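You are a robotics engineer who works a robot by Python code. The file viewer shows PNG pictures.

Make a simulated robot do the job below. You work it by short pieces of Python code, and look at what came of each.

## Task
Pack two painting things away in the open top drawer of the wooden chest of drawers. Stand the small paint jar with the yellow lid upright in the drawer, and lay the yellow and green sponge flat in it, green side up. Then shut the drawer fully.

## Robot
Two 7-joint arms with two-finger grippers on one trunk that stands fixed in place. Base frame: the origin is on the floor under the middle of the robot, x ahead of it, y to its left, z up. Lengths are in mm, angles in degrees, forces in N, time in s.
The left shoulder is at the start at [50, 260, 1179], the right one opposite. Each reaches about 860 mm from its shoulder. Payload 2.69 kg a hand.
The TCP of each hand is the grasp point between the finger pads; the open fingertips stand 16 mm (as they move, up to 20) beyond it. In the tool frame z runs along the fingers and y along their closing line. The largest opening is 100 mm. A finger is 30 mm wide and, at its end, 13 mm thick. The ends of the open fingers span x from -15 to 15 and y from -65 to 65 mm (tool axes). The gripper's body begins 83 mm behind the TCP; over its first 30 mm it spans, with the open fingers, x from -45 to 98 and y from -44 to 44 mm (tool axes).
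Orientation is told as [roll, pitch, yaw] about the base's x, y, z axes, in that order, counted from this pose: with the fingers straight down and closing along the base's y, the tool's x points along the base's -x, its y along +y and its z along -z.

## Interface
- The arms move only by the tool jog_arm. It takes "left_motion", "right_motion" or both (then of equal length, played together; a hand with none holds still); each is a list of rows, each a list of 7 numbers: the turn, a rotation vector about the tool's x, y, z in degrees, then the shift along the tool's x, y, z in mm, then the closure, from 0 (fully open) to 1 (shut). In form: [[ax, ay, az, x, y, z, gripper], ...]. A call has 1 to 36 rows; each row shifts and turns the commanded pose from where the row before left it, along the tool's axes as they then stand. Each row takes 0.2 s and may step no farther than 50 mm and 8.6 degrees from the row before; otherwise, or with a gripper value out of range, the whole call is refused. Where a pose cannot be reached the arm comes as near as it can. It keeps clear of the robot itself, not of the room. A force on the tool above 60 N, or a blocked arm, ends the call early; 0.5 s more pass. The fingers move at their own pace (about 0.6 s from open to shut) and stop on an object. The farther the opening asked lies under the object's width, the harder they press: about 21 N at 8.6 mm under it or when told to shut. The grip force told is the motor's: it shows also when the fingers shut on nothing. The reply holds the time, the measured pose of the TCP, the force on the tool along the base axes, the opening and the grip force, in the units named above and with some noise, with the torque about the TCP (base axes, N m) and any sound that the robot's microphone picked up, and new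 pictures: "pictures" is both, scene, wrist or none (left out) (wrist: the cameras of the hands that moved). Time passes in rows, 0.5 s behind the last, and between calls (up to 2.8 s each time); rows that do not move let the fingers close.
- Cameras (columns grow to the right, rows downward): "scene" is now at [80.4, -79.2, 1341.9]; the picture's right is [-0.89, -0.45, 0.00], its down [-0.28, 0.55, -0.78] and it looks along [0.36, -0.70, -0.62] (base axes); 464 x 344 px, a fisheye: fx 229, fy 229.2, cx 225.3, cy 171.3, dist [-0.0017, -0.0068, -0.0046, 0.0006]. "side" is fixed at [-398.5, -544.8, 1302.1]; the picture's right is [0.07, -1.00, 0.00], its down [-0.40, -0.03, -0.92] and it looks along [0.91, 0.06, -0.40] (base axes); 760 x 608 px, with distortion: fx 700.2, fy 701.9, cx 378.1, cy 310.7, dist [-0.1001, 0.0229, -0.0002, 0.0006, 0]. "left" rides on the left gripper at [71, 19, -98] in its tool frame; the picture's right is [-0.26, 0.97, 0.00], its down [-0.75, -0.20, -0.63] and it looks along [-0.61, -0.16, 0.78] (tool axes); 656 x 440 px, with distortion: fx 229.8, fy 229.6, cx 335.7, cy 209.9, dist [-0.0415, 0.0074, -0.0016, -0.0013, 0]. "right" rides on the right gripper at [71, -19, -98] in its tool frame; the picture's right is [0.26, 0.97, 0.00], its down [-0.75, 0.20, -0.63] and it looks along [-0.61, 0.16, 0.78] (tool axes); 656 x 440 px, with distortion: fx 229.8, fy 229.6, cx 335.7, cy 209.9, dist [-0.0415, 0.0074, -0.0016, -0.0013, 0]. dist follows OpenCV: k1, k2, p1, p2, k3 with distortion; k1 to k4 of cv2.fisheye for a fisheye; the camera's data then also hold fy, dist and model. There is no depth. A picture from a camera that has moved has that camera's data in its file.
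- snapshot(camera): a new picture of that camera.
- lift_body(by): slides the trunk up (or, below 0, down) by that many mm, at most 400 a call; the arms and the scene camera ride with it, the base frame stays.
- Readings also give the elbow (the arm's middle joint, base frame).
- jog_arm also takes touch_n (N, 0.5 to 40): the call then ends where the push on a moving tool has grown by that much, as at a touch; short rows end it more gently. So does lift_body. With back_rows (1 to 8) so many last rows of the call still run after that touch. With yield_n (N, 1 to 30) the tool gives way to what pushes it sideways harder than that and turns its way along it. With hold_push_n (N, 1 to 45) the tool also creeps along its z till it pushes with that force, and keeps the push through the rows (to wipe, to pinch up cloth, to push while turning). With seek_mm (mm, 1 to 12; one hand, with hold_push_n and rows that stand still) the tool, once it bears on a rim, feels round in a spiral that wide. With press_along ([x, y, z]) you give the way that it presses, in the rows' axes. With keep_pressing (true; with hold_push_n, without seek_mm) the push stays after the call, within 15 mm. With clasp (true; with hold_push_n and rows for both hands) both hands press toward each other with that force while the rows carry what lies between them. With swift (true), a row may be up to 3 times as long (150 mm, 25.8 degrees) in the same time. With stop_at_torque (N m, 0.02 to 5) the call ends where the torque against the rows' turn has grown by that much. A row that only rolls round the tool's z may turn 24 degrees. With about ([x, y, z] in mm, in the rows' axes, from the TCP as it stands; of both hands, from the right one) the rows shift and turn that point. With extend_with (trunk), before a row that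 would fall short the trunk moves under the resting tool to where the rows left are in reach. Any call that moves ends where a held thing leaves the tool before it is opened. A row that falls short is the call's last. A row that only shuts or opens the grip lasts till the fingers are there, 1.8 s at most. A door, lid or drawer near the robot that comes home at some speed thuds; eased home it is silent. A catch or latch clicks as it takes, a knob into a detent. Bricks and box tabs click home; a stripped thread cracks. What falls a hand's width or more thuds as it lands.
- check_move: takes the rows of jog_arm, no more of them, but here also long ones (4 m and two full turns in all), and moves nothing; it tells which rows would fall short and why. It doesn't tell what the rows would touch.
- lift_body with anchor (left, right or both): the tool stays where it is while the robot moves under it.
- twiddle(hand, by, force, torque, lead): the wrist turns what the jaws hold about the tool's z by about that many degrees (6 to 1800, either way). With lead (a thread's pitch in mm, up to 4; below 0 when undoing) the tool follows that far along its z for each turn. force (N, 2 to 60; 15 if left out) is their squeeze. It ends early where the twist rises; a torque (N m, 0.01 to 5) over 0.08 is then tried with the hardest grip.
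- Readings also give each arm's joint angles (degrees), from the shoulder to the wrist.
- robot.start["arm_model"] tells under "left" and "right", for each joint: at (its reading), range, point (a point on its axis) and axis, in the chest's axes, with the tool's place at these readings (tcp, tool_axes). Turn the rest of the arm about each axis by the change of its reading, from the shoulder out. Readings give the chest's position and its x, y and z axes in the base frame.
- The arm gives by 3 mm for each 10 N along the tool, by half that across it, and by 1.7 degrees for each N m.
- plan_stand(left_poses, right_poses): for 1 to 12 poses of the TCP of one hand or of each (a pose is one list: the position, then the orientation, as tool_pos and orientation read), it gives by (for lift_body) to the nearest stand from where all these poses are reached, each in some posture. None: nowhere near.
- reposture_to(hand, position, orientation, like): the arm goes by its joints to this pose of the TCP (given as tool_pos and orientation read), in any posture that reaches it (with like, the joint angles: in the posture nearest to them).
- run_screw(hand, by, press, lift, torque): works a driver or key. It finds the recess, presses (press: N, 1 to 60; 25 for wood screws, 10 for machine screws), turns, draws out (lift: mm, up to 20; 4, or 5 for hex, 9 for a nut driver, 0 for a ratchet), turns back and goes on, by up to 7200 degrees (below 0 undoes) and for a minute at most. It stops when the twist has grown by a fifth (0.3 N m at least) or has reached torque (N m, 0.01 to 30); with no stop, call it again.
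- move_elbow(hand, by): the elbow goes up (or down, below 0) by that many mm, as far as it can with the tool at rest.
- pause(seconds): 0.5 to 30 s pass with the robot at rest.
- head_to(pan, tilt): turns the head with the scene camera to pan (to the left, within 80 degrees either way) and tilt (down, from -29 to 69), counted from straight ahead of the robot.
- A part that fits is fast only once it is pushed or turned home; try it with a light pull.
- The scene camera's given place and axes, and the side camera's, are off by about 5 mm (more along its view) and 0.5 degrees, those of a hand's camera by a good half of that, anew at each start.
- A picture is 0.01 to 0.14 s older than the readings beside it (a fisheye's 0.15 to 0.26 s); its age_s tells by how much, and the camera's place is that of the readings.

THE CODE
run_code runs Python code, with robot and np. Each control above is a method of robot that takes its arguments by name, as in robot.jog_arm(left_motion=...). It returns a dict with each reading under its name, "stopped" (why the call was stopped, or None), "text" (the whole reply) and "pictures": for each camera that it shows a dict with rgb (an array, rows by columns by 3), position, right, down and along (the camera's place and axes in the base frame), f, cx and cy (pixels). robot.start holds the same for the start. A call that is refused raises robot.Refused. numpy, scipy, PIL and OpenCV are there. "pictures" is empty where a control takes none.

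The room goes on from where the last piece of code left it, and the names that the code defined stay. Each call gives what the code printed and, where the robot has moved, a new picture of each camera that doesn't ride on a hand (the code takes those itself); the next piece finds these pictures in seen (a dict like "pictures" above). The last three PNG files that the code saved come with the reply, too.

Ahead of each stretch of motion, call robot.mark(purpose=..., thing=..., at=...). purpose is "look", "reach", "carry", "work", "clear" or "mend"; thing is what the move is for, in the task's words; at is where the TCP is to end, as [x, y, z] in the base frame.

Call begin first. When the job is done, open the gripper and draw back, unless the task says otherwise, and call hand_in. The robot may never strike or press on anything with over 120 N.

Request:
begin()

```text
The code runs in /workdir/runs/start0.
time: 0.0
left_tool_pos: [444.7, -0.6, 1115.2]
left_orientation: [0.0, 0.0, -0.1]
left_contact_force: [-0.4, -0.2, 0.1]
left_moment: [-0.01, 0.02, -0.03]
left_width: 99.8
left_grip_force: 0.1
left_joint angles: [110.1, 11.6, -90.5, 88.4, -70.4, 94.0, -102.5]
left_elbow: [357.8, 306.4, 1294.0]
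right_tool_pos: [358.2, -381.2, 1109.9]
right_orientation: [0.0, -0.1, -0.1]
right_contact_force: [0.3, 0.0, -0.3]
right_moment: [-0.02, 0.03, 0.01]
right_width: 99.9
right_grip_force: 0.1
right_joint angles: [-12.1, 111.9, 26.6, 120.2, -64.8, 90.3, -142.2]
right_elbow: [95.9, -563.4, 1304.9]
trunk travel left (down, up): [-237.0, 85.0]
chest position: [0.6, 0.1, 1179.0]
chest axes: [[1.0, -0.0004, 0.0], [0.0004, 1.0, 0.0], [0.0, 0.0, 1.0]]
head pan, tilt: [-62.9, 38.3]
at 0 s; pictures: scene, side
```

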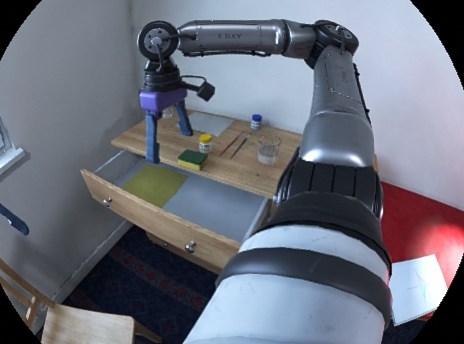

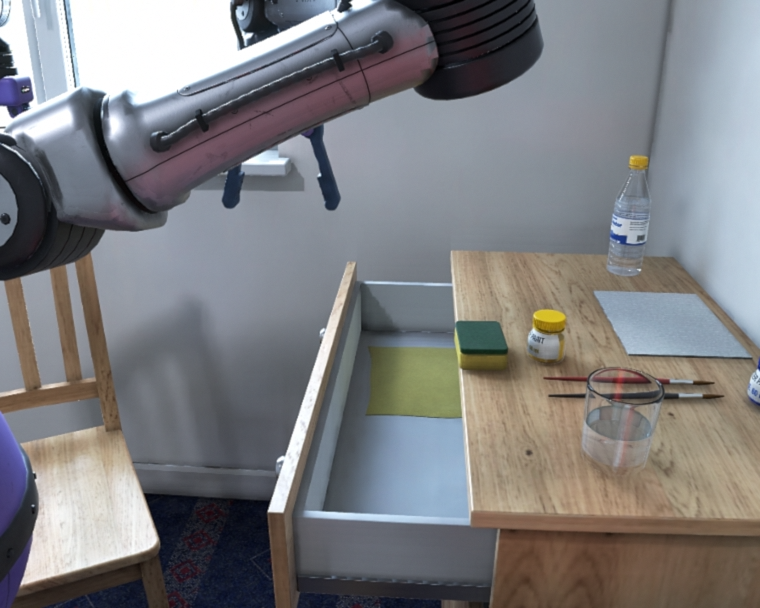

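```python
import numpy as np, cv2
from PIL import Image
print(robot.start.keys())
for k,v in robot.start.items():
    if k not in('pictures',): print(k, v)
for c,p in robot.start['pictures'].items():
    print(c,{k:v for k,v in p.items() if k!='rgb'})
P={}
for c in ['scene','side','right','left']:
    r=robot.snapshot(camera=c)
    P[c]=r['pictures'][c]
    print(c,{k:v for k,v in P[c].items() if k!='rgb'})
Image.fromarray(P['right']['rgb']).resize((1312,880),Image.LANCZOS).save('right0.png')
Image.fromarray(P['scene']['rgb']).resize((464*3,344*3),Image.LANCZOS).save('scene0.png')
Image.fromarray(P['left']['rgb']).resize((1312,880),Image.LANCZOS).save('left0.png')
```

```text
dict_keys(['stopped', 'text', 'time', 'left_tool_pos', 'left_orientation', 'left_contact_force', 'left_moment', 'left_width', 'left_grip_force', 'left_joint angles', 'left_elbow', 'right_tool_pos', 'right_orientation', 'right_contact_force', 'right_moment', 'right_width', 'right_grip_force', 'right_joint angles', 'right_elbow', 'trunk travel left (down, up)', 'chest position', 'chest axes', 'head pan, tilt', 'pictures', 'arm_model'])
stopped None
text time: 0.0
left_tool_pos: [444.7, -0.6, 1115.2]
left_orientation: [0.0, 0.0, -0.1]
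left_contact_force: [-0.4, -0.2, 0.1]
left_moment: [-0.01, 0.02, -0.03]
left_width: 99.8
left_grip_force: 0.1
left_joint angles: [110.1, 11.6, -90.5, 88.4, -70.4, 94.0, -102.5]
left_elbow: [357.8, 306.4, 1294.0]
right_tool_pos: [358.2, -381.2, 1109.9]
right_orientation: [0.0, -0.1, -0.1]
right_contact_force: [0.3, 0.0, -0.3]
right_moment: [-0.02, 0.03, 0.01]
right_width: 99.9
right_grip_force: 0.1
right_joint angles: [-12.1, 111.9, 26.6, 120.2, -64.8, 90.3, -142.2]
right_elbow: [95.9, -563.4, 1304.9]
trunk travel left (down, up): [-237.0, 85.0]
chest position: [0.6, 0.1, 1179.0]
chest axes: [[1.0, -0.0004, 0.0], [0.0004, 1.0, 0.0], [0.0, 0.0, 1.0]]
head pan, tilt: [-62.9, 38.3]
time 0.0
left_tool_pos [444.7, -0.6, 1115.2]
left_orientation [0.0, 0.0, -0.1]
left_contact_force [-0.4, -0.2, 0.1]
left_moment [-0.01, 0.02, -0.03]
left_width 99.8
left_grip_force 0.1
left_joint angles [110.1, 11.6, -90.5, 88.4, -70.4, 94.0, -102.5]
left_elbow [357.8, 306.4, 1294.0]
right_tool_pos [358.2, -381.2, 1109.9]
right_orientation [0.0, -0.1, -0.1]
right_contact_force [0.3, 0.0, -0.3]
right_moment [-0.02, 0.03, 0.01]
right_width 99.9
right_grip_force 0.1
right_joint angles [-12.1, 111.9, 26.6, 120.2, -64.8, 90.3, -142.2]
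right_elbow [95.9, -563.4, 1304.9]
trunk travel left (down, up) [-237.0, 85.0]
chest position [0.6, 0.1, 1179.0]
chest axes [[1.0, -0.0004, 0.0], [0.0004, 1.0, 0.0], [0.0, 0.0, 1.0]]
head pan, tilt [-62.9, 38.3]
arm_model {'left': {'at': [110.11, 11.56, -90.51, 88.37, -70.38, 94.01, -102.53], 'range': [[-66.0, 170.0], [-23.0, 147.0], [-147.0, 147.0], [2.0, 144.0], [-164.0, 164.0], [-115.0, 115.0], [-172.0, 172.0]], 'point': [[50.0, 191.4, 0.0], [50.0, 260.0, 0.0], [141.1, 279.8, 33.4], [357.4, 306.5, 112.4], [397.9, 211.4, 126.3], [445.2, -0.5, 141.5], [445.2, -0.5, 86.5]], 'axis': [[0.0, -1.0, 0.0], [-0.3439, 0.0, 0.939], [-0.92, -0.2004, -0.3369], [0.3422, 0.0087, -0.9396], [-0.2172, 0.9736, -0.0701], [0.976, 0.2178, 0.0001], [-0.0001, 0.0002, 1.0]], 'slides': [False, False, False, False, False, False, False], 'tcp': [445.2, -0.5, -63.5], 'tool_axes': [[-1.0, -0.0009, -0.0001], [-0.0009, 1.0, -0.0002], [0.0001, -0.0002, -1.0]]}, 'right': {'at': [-12.06, 111.92, 26.63, 120.21, -64.81, 90.34, -142.2], 'range': [[-66.0, 170.0], [-23.0, 147.0], [-147.0, 147.0], [2.0, 144.0], [-164.0, 164.0], [-115.0, 115.0], [-172.0, 172.0]], 'point': [[50.0, -191.4, 0.0], [50.0, -260.0, 0.0], [57.7, -351.8, 36.1], [95.0, -562.8, 124.9], [187.0, -514.5, 134.0], [359.2, -381.5, 135.4], [359.2, -381.5, 80.4]], 'axis': [[0.0, -1.0, 0.0], [-0.9779, 0.0, 0.209], [0.078, -0.9277, 0.3651], [-0.265, 0.3338, 0.9047], [0.7913, 0.6114, 0.0062], [-0.6114, 0.7913, -0.0005], [0.0005, -0.0003, -1.0]], 'slides': [False, False, False, False, False, False, False], 'tcp': [359.3, -381.5, -69.6], 'tool_axes': [[-1.0, 0.0019, -0.0005], [0.0019, 1.0, -0.0003], [0.0005, -0.0003, -1.0]]}}
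scene {'position': array([  80.4,  -79.2, 1341.9]), 'right': array([-0.8906, -0.4548,  0.    ]), 'down': array([-0.282 ,  0.5521, -0.7846]), 'along': array([ 0.3569, -0.6988, -0.62  ]), 'f': 229.0, 'cx': 225.3, 'cy': 171.3, 'fy': 229.2, 'dist': array([-0.0017, -0.0068, -0.0046,  0.0006]), 'model': 'fisheye', 'age_s': 0.223}
right {'position': array([ 288.3, -400.4, 1207.7]), 'right': array([-0.2546,  0.9671,  0.0015]), 'down': array([0.752 , 0.1971, 0.629 ]), 'along': array([ 0.6079,  0.1613, -0.7774]), 'f': 229.8, 'cx': 335.7, 'cy': 209.9, 'fy': 229.6, 'dist': array([-0.0415,  0.0074, -0.0016, -0.0013,  0.    ]), 'model': 'radial', 'age_s': 0.023}
left {'position': array([ 373.5,   17.9, 1214.7]), 'right': array([ 2.584e-01,  9.660e-01, -9.000e-04]), 'down': array([ 0.7509, -0.2002,  0.6293]), 'along': array([ 0.6078, -0.1634, -0.7771]), 'f': 229.8, 'cx': 335.7, 'cy': 209.9, 'fy': 229.6, 'dist': array([-0.0415,  0.0074, -0.0016, -0.0013,  0.    ]), 'model': 'radial', 'age_s': 0.025}
side {'position': array([-398.5, -544.8, 1302.1]), 'right': array([ 0.0657, -0.9978,  0.    ]), 'down': array([-0.3987, -0.0263, -0.9167]), 'along': array([ 0.9147,  0.0603, -0.3995]), 'f': 700.2, 'cx': 378.1, 'cy': 310.7, 'fy': 701.9, 'dist': array([-0.1001,  0.0229, -0.0002,  0.0006,  0.    ]), 'model': 'radial', 'age_s': 0.037}
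scene {'position': array([  80.4,  -79.2, 1341.9]), 'right': array([-0.8906, -0.4548,  0.    ]), 'down': array([-0.282 ,  0.5521, -0.7846]), 'along': array([ 0.3569, -0.6988, -0.62  ]), 'f': 229.0, 'cx': 225.3, 'cy': 171.3, 'fy': 229.2, 'dist': array([-0.0017, -0.0068, -0.0046,  0.0006]), 'model': 'fisheye', 'age_s': 0.223}
side {'position': array([-398.5, -544.8, 1302.1]), 'right': array([ 0.0657, -0.9978,  0.    ]), 'down': array([-0.3987, -0.0263, -0.9167]), 'along': array([ 0.9147,  0.0603, -0.3995]), 'f': 700.2, 'cx': 378.1, 'cy': 310.7, 'fy': 701.9, 'dist': array([-0.1001,  0.0229, -0.0002,  0.0006,  0.    ]), 'model': 'radial', 'age_s': 0.037}
right {'position': array([ 288.3, -400.4, 1207.7]), 'right': array([-0.2546,  0.9671,  0.0015]), 'down': array([0.752 , 0.1971, 0.629 ]), 'along': array([ 0.6079,  0.1613, -0.7774]), 'f': 229.8, 'cx': 335.7, 'cy': 209.9, 'fy': 229.6, 'dist': array([-0.0415,  0.0074, -0.0016, -0.0013,  0.    ]), 'model': 'radial', 'age_s': 0.023}
left {'position': array([ 373.5,   17.9, 1214.7]), 'right': array([ 2.584e-01,  9.660e-01, -9.000e-04]), 'down': array([ 0.7509, -0.2002,  0.6293]), 'along': array([ 0.6078, -0.1634, -0.7771]), 'f': 229.8, 'cx': 335.7, 'cy': 209.9, 'fy': 229.6, 'dist': array([-0.0415,  0.0074, -0.0016, -0.0013,  0.    ]), 'model': 'radial', 'age_s': 0.025}
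at 0 s; pictures: right0.png, scene0.png, left0.png
```

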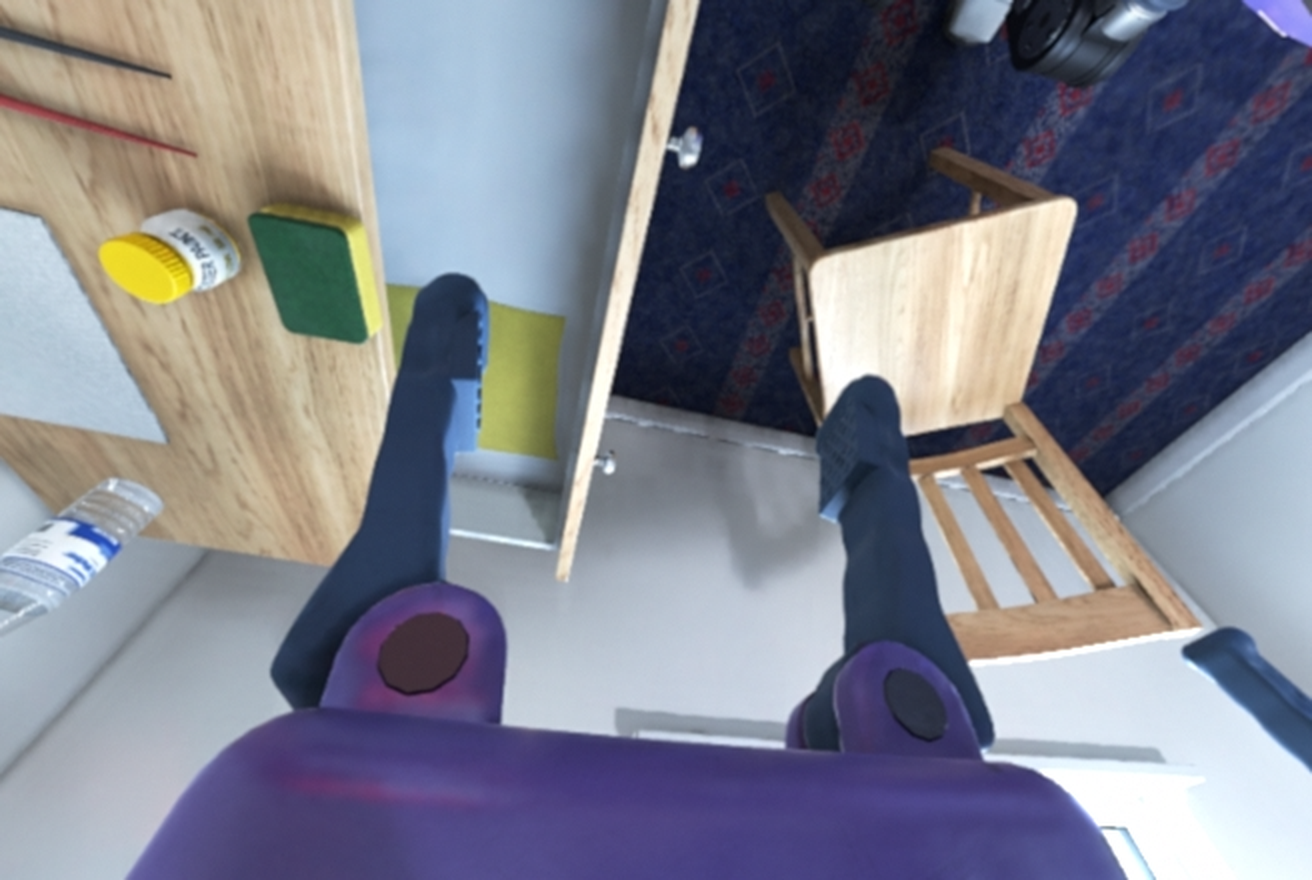

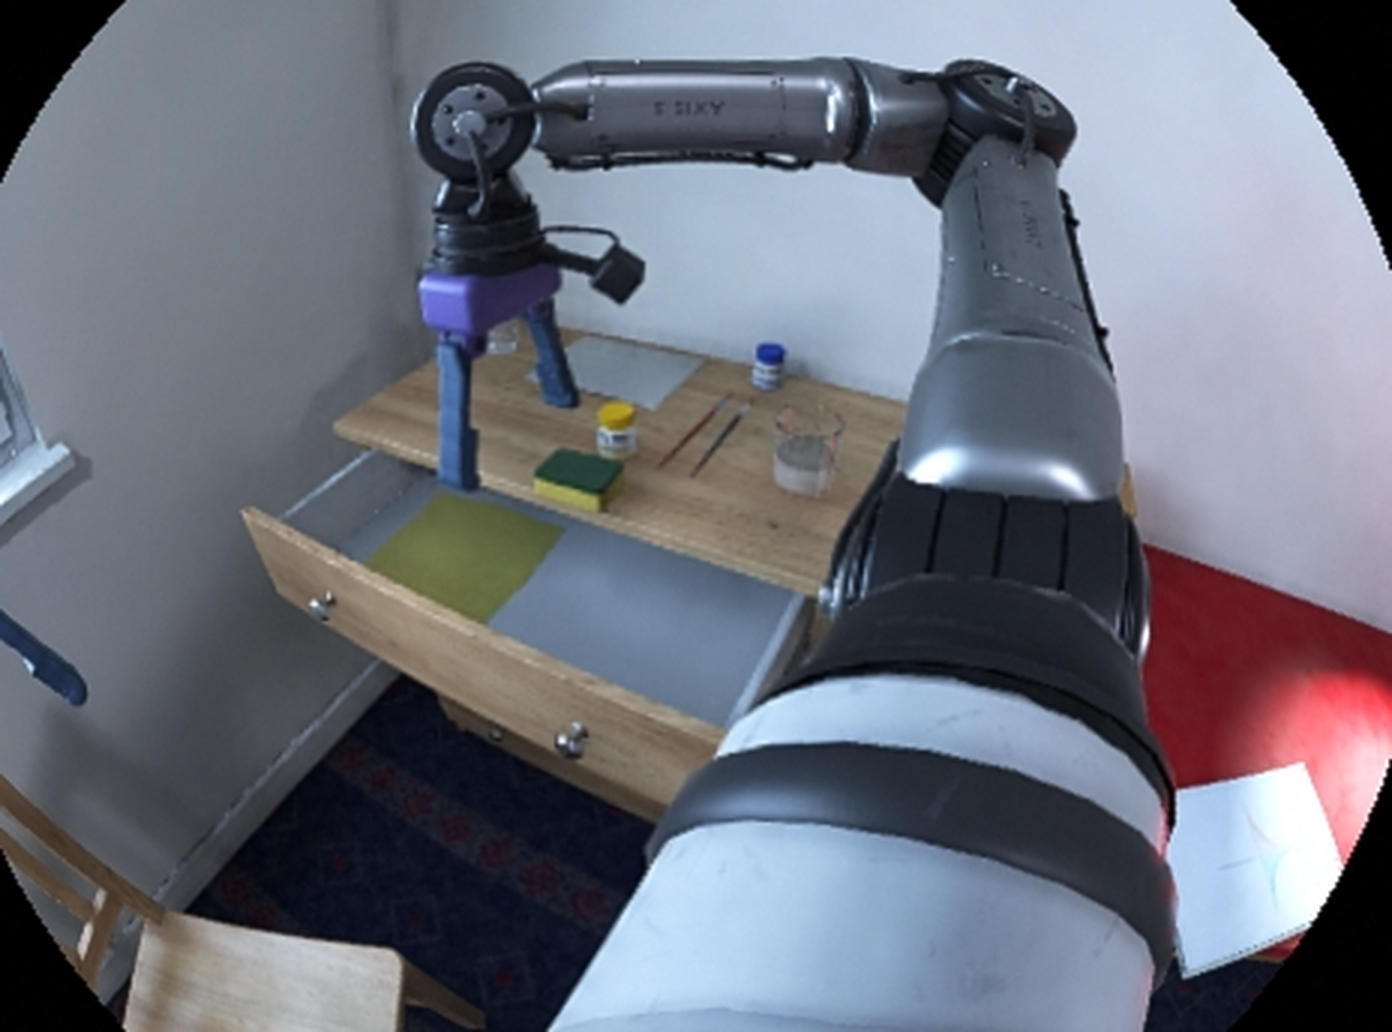

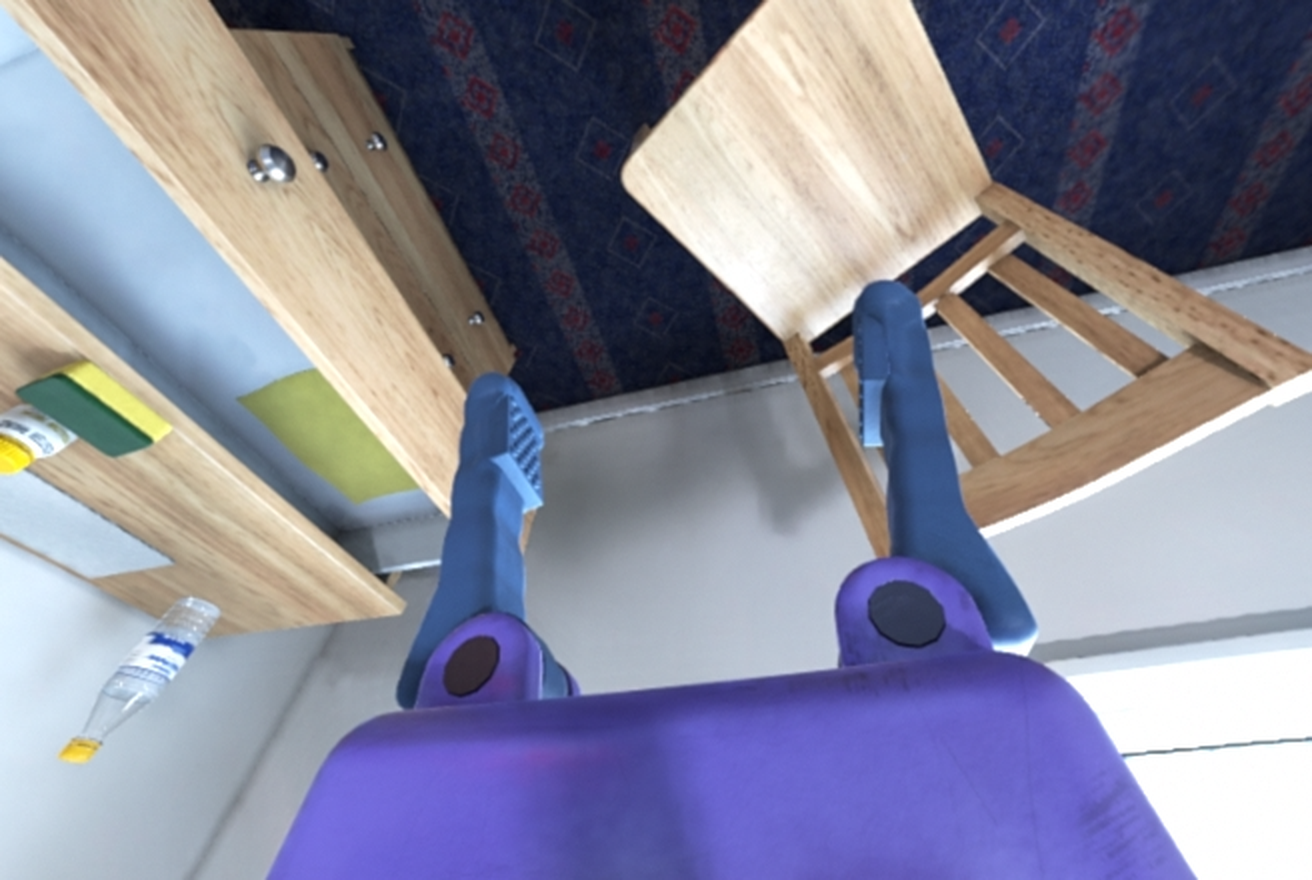

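```python
def ray(p,u,v):
    K=np.array([[p['f'],0,p['cx']],[0,p.get('fy',p['f']),p['cy']],[0,0,1]])
    pts=np.array([[[u,v]]],float)
    if p['model']=='fisheye':
        n=cv2.fisheye.undistortPoints(pts,K,np.array(p['dist'],float))[0,0]
    else:
        n=cv2.undistortPointsIter(pts,K,np.array(p['dist'],float),None,None,(3,100,1e-9))[0,0]
    d=n[0]*p['right']+n[1]*p['down']+p['along']
    return np.array(p['position'],float),d/np.linalg.norm(d)
def proj(p,X):
    X=np.atleast_2d(np.array(X,float))-p['position']
    c=np.stack([X@p['right'],X@p['down'],X@p['along']],1)
    K=np.array([[p['f'],0,p['cx']],[0,p.get('fy',p['f']),p['cy']],[0,0,1]])
    if p['model']=='fisheye':
        o,_=cv2.fisheye.projectPoints(c[None],np.zeros(3),np.zeros(3),K,np.array(p['dist'],float)); return o[0]
    o,_=cv2.projectPoints(c,np.zeros(3),np.zeros(3),K,np.array(p['dist'],float)); return o[:,0]
def tri(*obs):
    A=np.zeros((3,3));b=np.zeros(3);rs=[]
    for p,u,v in obs:
        o,d=ray(p,u,v);M=np.eye(3)-np.outer(d,d);A+=M;b+=M@o;rs.append((o,d))
    X=np.linalg.solve(A,b)
    return X.round(1),[round(float(np.linalg.norm(np.cross(X-o,d))),1) for o,d in rs]
def onz(p,u,v,z):
    o,d=ray(p,u,v);return (o+d*(z-o[2])/d[2]).round(1)
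def crop(p,box,s,name,marks=None):
    x0,y0,x1,y1=box
    im=cv2.resize(np.ascontiguousarray(p['rgb'][y0:y1,x0:x1]),None,fx=s,fy=s,interpolation=cv2.INTER_CUBIC)
    st=10 if s>=6 else 20
    for x in range((x0//st+1)*st,x1,st):
        X=int((x-x0+.5)*s);cv2.line(im,(X,0),(X,8),(255,0,0),1);cv2.putText(im,str(x),(X-12,20),0,.4,(255,0,0),1)
    for y in range((y0//st+1)*st,y1,st):
        Y=int((y-y0+.5)*s);cv2.line(im,(0,Y),(8,Y),(255,0,0),1);cv2.putText(im,str(y),(10,Y+4),0,.4,(255,0,0),1)
    if marks is not None:
        for u,v in marks:
            cv2.circle(im,(int((u-x0+.5)*s),int((v-y0+.5)*s)),2,(255,0,255),-1)
    Image.fromarray(im).save(name)
crop(P['side'],(430,280,600,390),8,'a.png')
crop(P['right'],(35,80,205,190),8,'b.png')
crop(P['scene'],(160,115,250,185),12,'c.png')
```

```text
at 0 s; pictures: a.png, b.png, c.png
```

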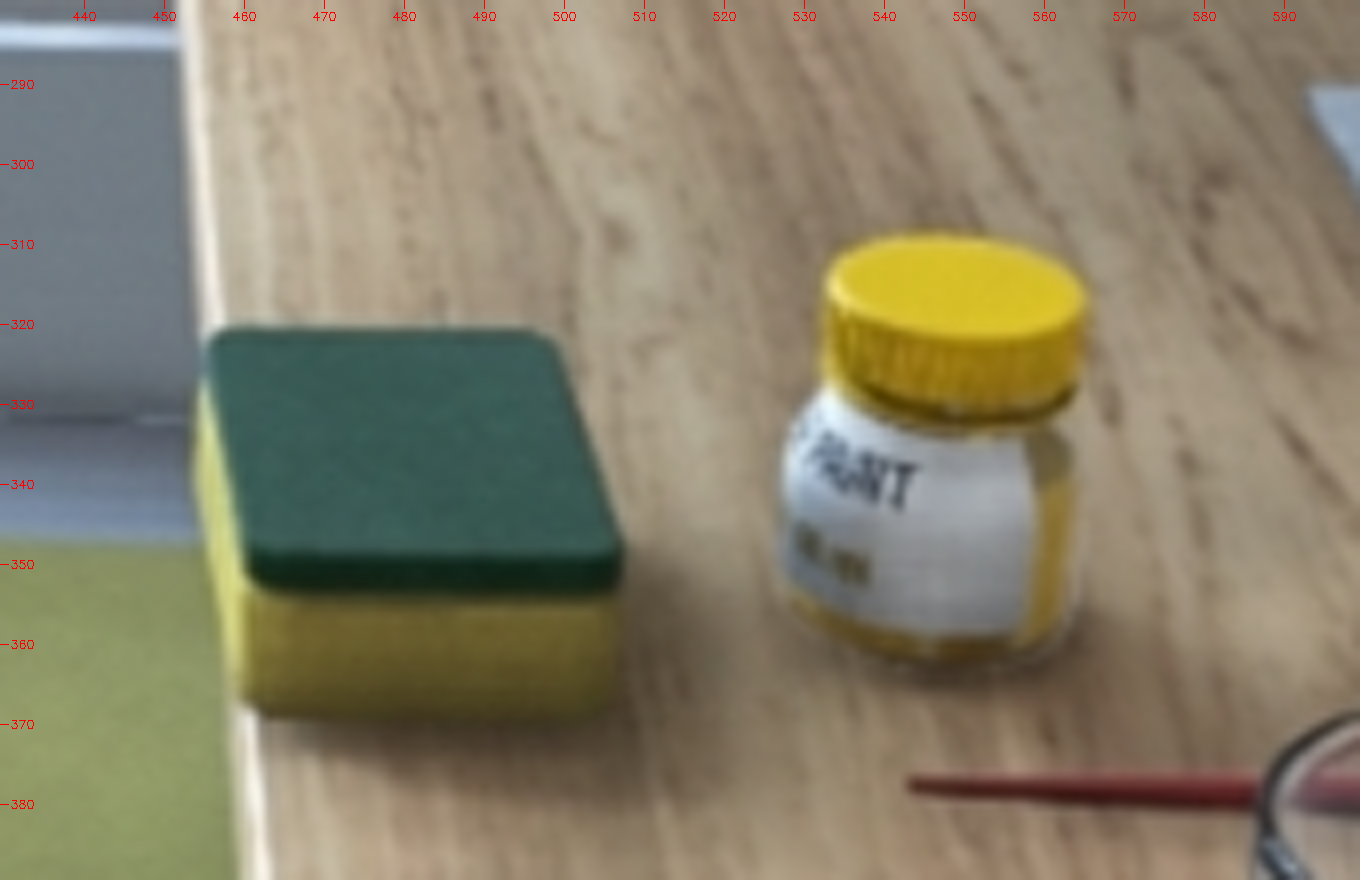

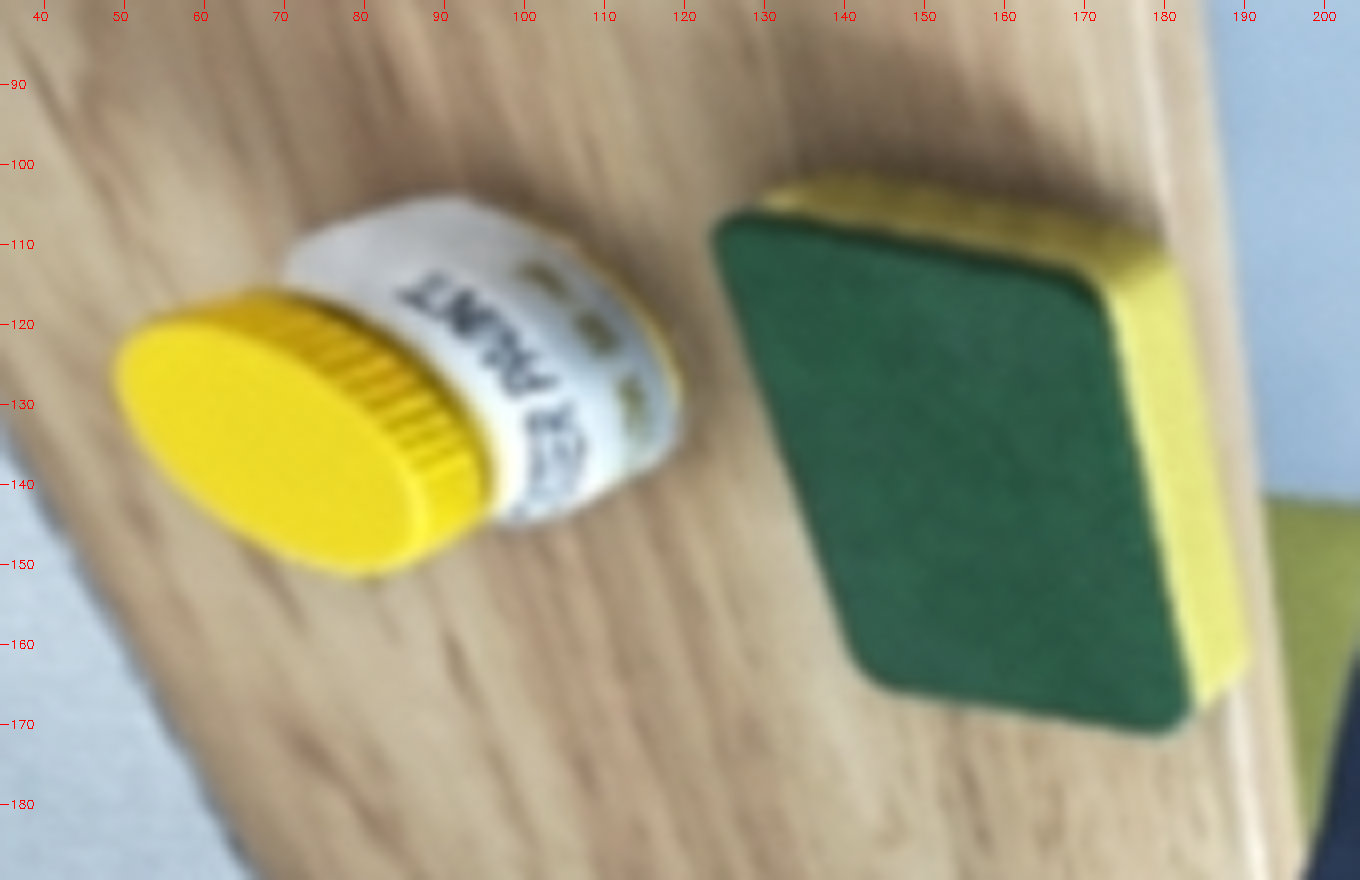

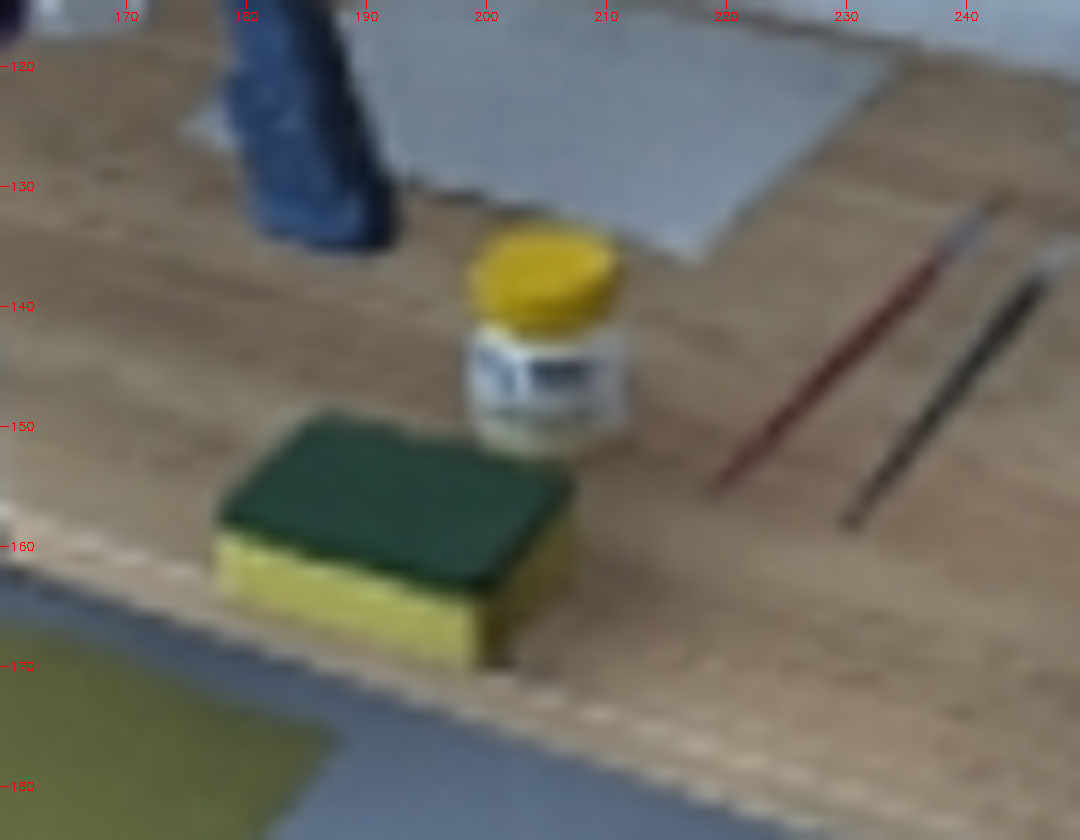

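```python
S,R_,C,L=P['side'],P['right'],P['scene'],P['left']
print('lid top',tri((S,549,315.2),(R_,68.5,135.3),(C,204.8,136.3)))
print('lid top',tri((S,549,315.2),(R_,68.5,135.3)))
print('red brush end',tri((S,543,377.5),(R_,97.5,77),(C,218.7,155.5)))
print('black brush end',tri((S,548.5,396),(R_,85,37.8),(C,230,158.5)))
print('sponge near-left',tri((S,460,349),(R_,172,115),(C,199.7,163)))
print('sponge near-right',tri((S,508,348.5),(R_,122,106),(C,207.5,154)))
print('sponge far-left',tri((S,455,320.5),(R_,183,172.5),(C,177.3,157.5)))
print('sponge far-right',tri((S,498,320.5),(R_,142.5,165),(C,186,148.5)))
crop(S,(250,240,480,440),5,'a.png')
crop(S,(250,430,520,608),5,'b.png')
crop(R_,(150,130,370,310),5,'c.png')
```

```text
lid top (array([ 490.5, -720.9,  912.6]), [1.4, 4.5, 4.5])
lid top (array([ 484.8, -720. ,  915.3]), [1.1, 1.1])
red brush end (array([ 425.1, -708.5,  851.5]), [1.5, 4.1, 4.3])
black brush end (array([ 378.5, -708.8,  851.3]), [1.1, 3.3, 3.5])
sponge near-left (array([ 439.9, -597.2,  882.7]), [1.8, 3.3, 2.7])
sponge near-right (array([ 445.2, -661.5,  881.7]), [2.3, 4.2, 4.3])
sponge far-left (array([ 534.6, -594.6,  880.3]), [2.0, 2.5, 2.3])
sponge far-right (array([ 537.9, -657.2,  880.8]), [1.9, 4.1, 3.8])
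at 0 s; pictures: a.png, b.png, c.png
```

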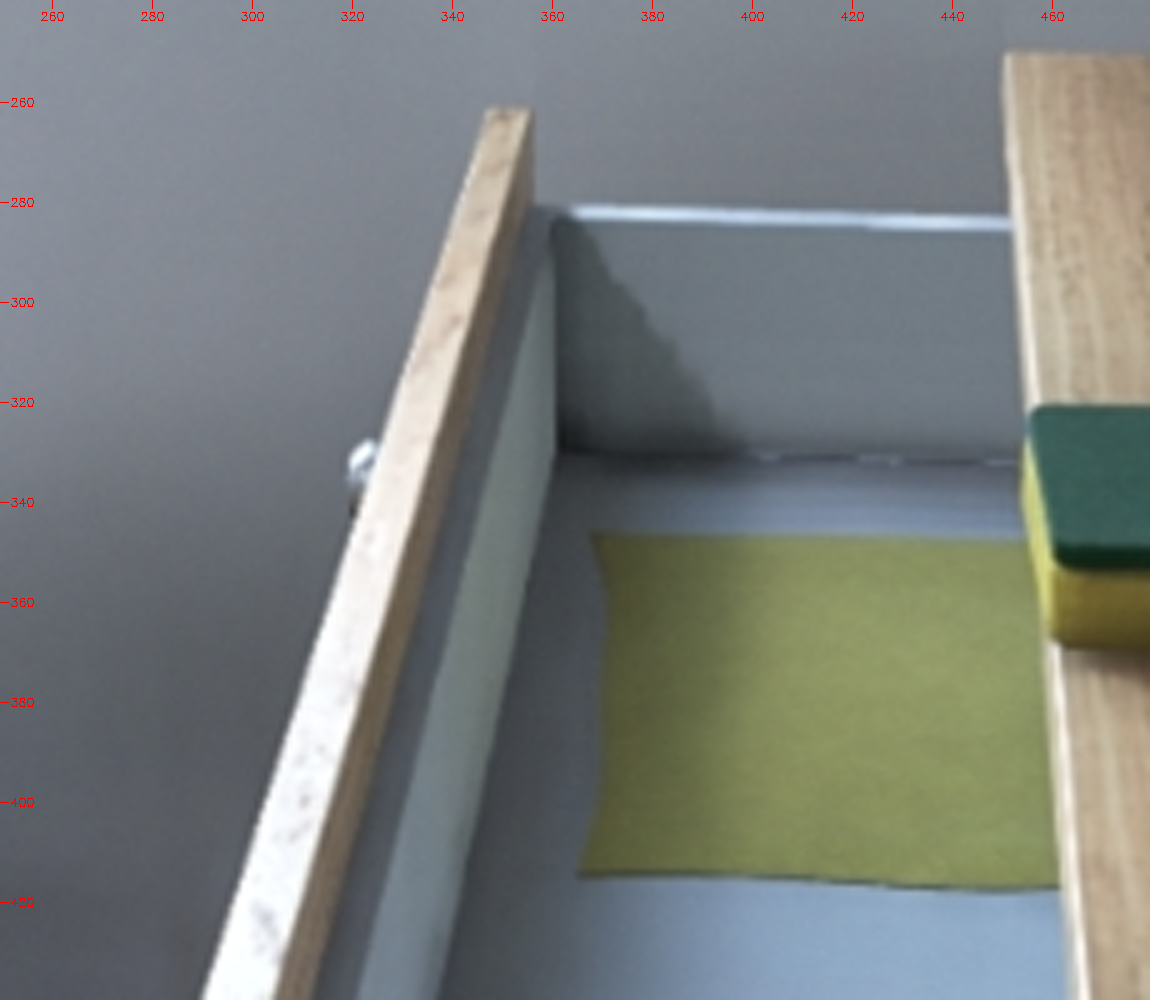

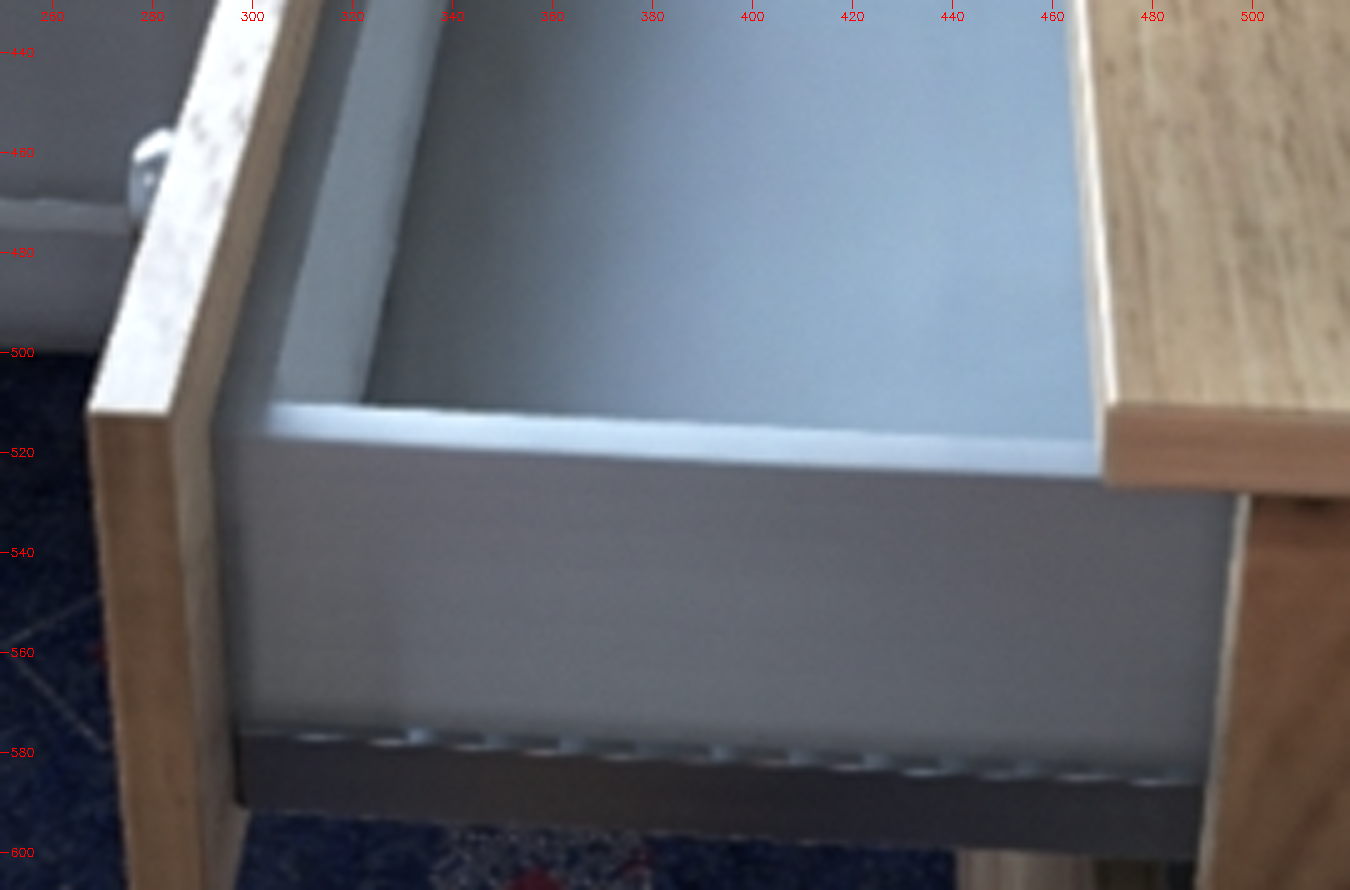

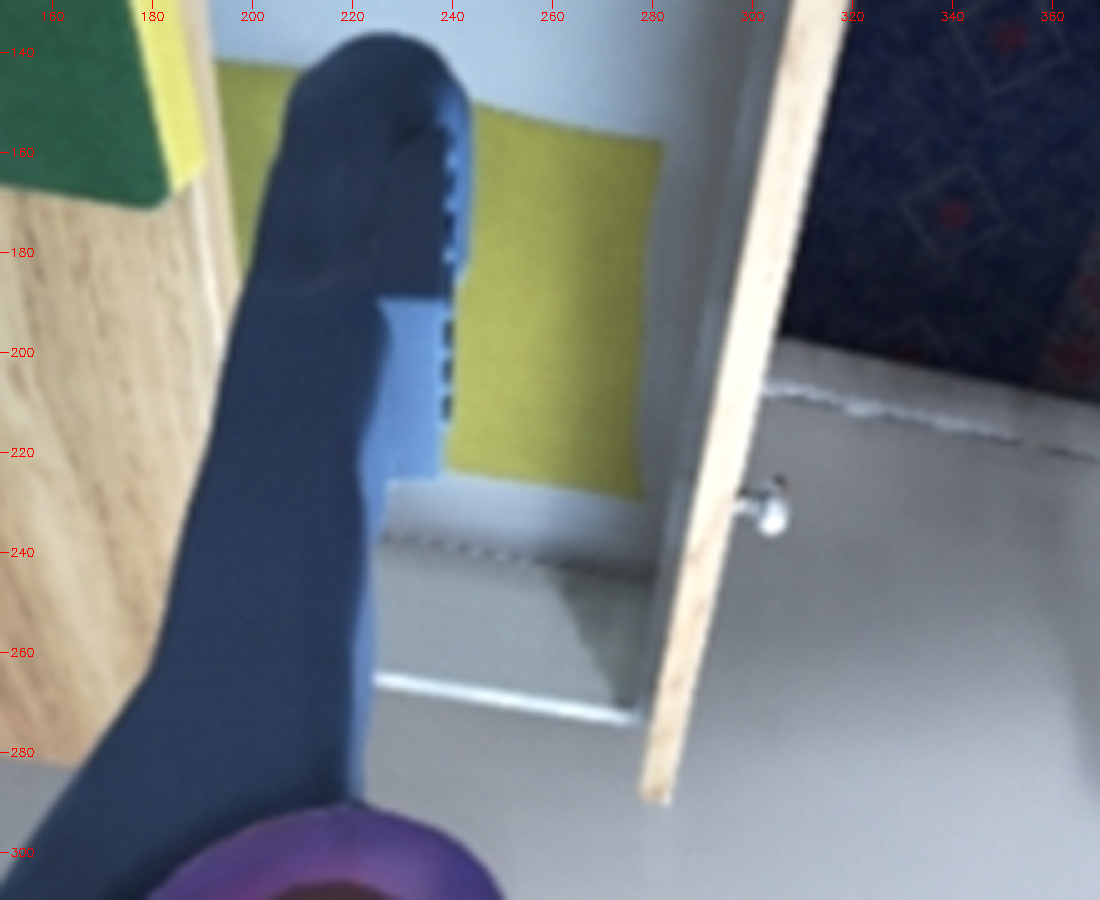

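```python
print('cloth near-left',tri((S,365.3,415),(R_,282.3,157.8)), tri((S,365.3,415),(R_,282.3,157.8),(C,162,208)))
print('cloth far-left',tri((S,367.7,346),(R_,278,229)))
print('front far top outer',tri((S,347,261),(R_,283.5,290),(C,80.3,170)),tri((S,347,261),(R_,283.5,290)))
print('front far top inner',tri((S,356,261),(R_,277.5,289.5)))
print('inner far floor corner',tri((S,360.7,330),(R_,279,245)))
print('inner far top corner',tri((S,360.5,283),(R_,276.5,272)))
print('knob near',tri((S,280,465),(R_,345,73.5),(C,189.5,247.5),(L,138,82)))
print('knob far',tri((S,323,334),(R_,304,231),(C,106,202)))
print('top far corner',tri((S,450.7,250),(C,111.3,142),(L,202,305)))
for z in (850,853):
  print('top near corner',onz(S,472,510.5,z),'far',onz(S,451,250,z), onz(R_,177,80,z),onz(R_,190,180,z))
for z in (825,830):
  print('front near outer',onz(S,267.5,512,z),'inner',onz(S,283,512.5,z),'far',onz(S,347,261,z),onz(S,356,261,z), onz(R_,319,130,z),onz(R_,308,130,z))
print('glass',tri((S,624,385),(C,269.5,141)))
print('bottle cap',tri((S,639,158),(L,38,378)))
print('blue jar',tri((S,765,362),(C,256.5,116)))
```

```text
cloth near-left (array([ 562.5, -460.6,  698.9]), [0.1, 0.1]) (array([ 546.4, -464.3,  718.5]), [8.2, 8.0, 9.5])
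cloth far-left (array([ 796.6, -445.9,  706.1]), [0.2, 0.2])
front far top outer (array([ 938.6, -392.4,  822.4]), [3.7, 3.3, 2.2]) (array([ 913.1, -395.1,  834.8]), [1.2, 1.2])
front far top inner (array([ 917.4, -412.6,  833.5]), [1.3, 1.3])
inner far floor corner (array([ 856.4, -431.2,  713.2]), [4.1, 4.1])
inner far top corner (array([ 875.1, -425.2,  803.3]), [1.2, 1.2])
knob near (array([ 350.4, -364.9,  744.6]), [4.3, 4.3, 2.8, 6.5])
knob far (array([ 749.1, -367.7,  747.7]), [3.5, 5.1, 3.5])
top far corner (array([ 954.9, -600.4,  839.4]), [9.4, 1.5, 8.1])
top near corner [ 153.1 -600.9  850. ] far [ 951.9 -603.4  850. ] [ 398.6 -599.9  850. ] [ 567.8 -602.4  850. ]
top near corner [ 149.4 -600.6  853. ] far [ 942.9 -603.   853. ] [ 397.7 -598.2  853. ] [ 565.4 -600.7  853. ]
front near outer [ 167.  -392.7  825. ] inner [ 167.5 -408.9  825. ] far [ 942.1 -392.9  825. ] [ 943.3 -411.2  825. ] [ 428.  -391.9  825. ] [ 432.6 -409.8  825. ]
front near outer [ 161.  -394.3  830. ] inner [ 161.5 -410.3  830. ] far [ 928.  -394.5  830. ] [ 929.2 -412.6  830. ] [ 426.1 -392.   830. ] [ 430.7 -409.6  830. ]
glass (array([ 254.5, -761.2,  937.2]), [1.8, 1.8])
bottle cap (array([ 856.7, -926. , 1056.5]), [5.6, 5.6])
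blue jar (array([ 381.2, -976.9,  911.3]), [5.3, 5.3])
at 0 s; pictures: none, as the robot has not moved
```

```python
from scipy.spatial.transform import Rotation as Rot, Slerp
from scipy.optimize import least_squares
crop(L,(0,160,230,320),6,'a.png')
crop(C,(70,135,290,265),6,'b.png')
R0=np.diag([-1.,1,-1])
def RM(o): return Rot.from_euler('xyz',o,degrees=True).as_matrix()@R0
def rows_from(p0,Ra,poses):
    rows=[];p=np.array(p0,float);R=Ra
    for q,Q,g in poses:
        rv=Rot.from_matrix(R.T@Q).as_rotvec(degrees=True)
        rows.append([*map(float,rv),*map(float,R.T@(q-p)),float(np.clip(g,0,1))]);p=q;R=Q
    return rows
st=robot.start
for yaw in (0,-30,-45,-60,-90):
    rows=rows_from(st['right_tool_pos'],RM(st['right_orientation']),[(np.array([487,-720,980.]),RM([0,0,yaw]),0),(np.array([487,-720,878.]),RM([0,0,yaw]),0),(np.array([487,-720,940.]),RM([0,0,yaw]),0),(np.array([370,-512,940.]),RM([0,0,0]),0),(np.array([370,-512,735.]),RM([0,0,0]),0),(np.array([480,-512,728.]),RM([0,0,0]),0)])
    r=robot.check_move(right_motion=rows);print(yaw,r['text'])
print(r.keys())
```

```text
0 right hand would fall short: row 1, 2, 3, 4, 5, 6 (row 1: joint 7 at its end (1 is at the shoulder); short by 180.0 mm and 0.0 degrees; another posture of the arm reaches the last pose; with extend_with the robot looks for a place from which the rows are in reach)
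-30 right hand would fall short: row 1, 2, 3, 5, 6 (row 1: joint 1, 7 at its end (1 is at the shoulder); short by 37.0 mm and 3.0 degrees; another posture of the arm reaches the last pose; with extend_with the robot looks for a place from which the rows are in reach)
-45 right hand would fall short: row 2, 3, 5, 6 (row 2: joint 1, 7 at its end (1 is at the shoulder); short by 91.0 mm and 0.0 degrees; another posture of the arm reaches the last pose; with extend_with the robot looks for a place from which the rows are in reach)
-60 right hand would fall short: row 2, 3, 5, 6 (row 2: joint 1 at its end (1 is at the shoulder); short by 88.0 mm and 0.0 degrees; another posture of the arm reaches the last pose; with extend_with the robot looks for a place from which the rows are in reach)
-90 right hand would fall short: row 2, 3, 5, 6 (row 2: joint 1 at its end (1 is at the shoulder); short by 91.0 mm and 0.0 degrees; another posture of the arm reaches the last pose; with extend_with the robot looks for a place from which the rows are in reach)
dict_keys(['stopped', 'text', 'right hand would fall short', 'pictures'])
at 0 s; pictures: scene, side, a.png, b.png
```

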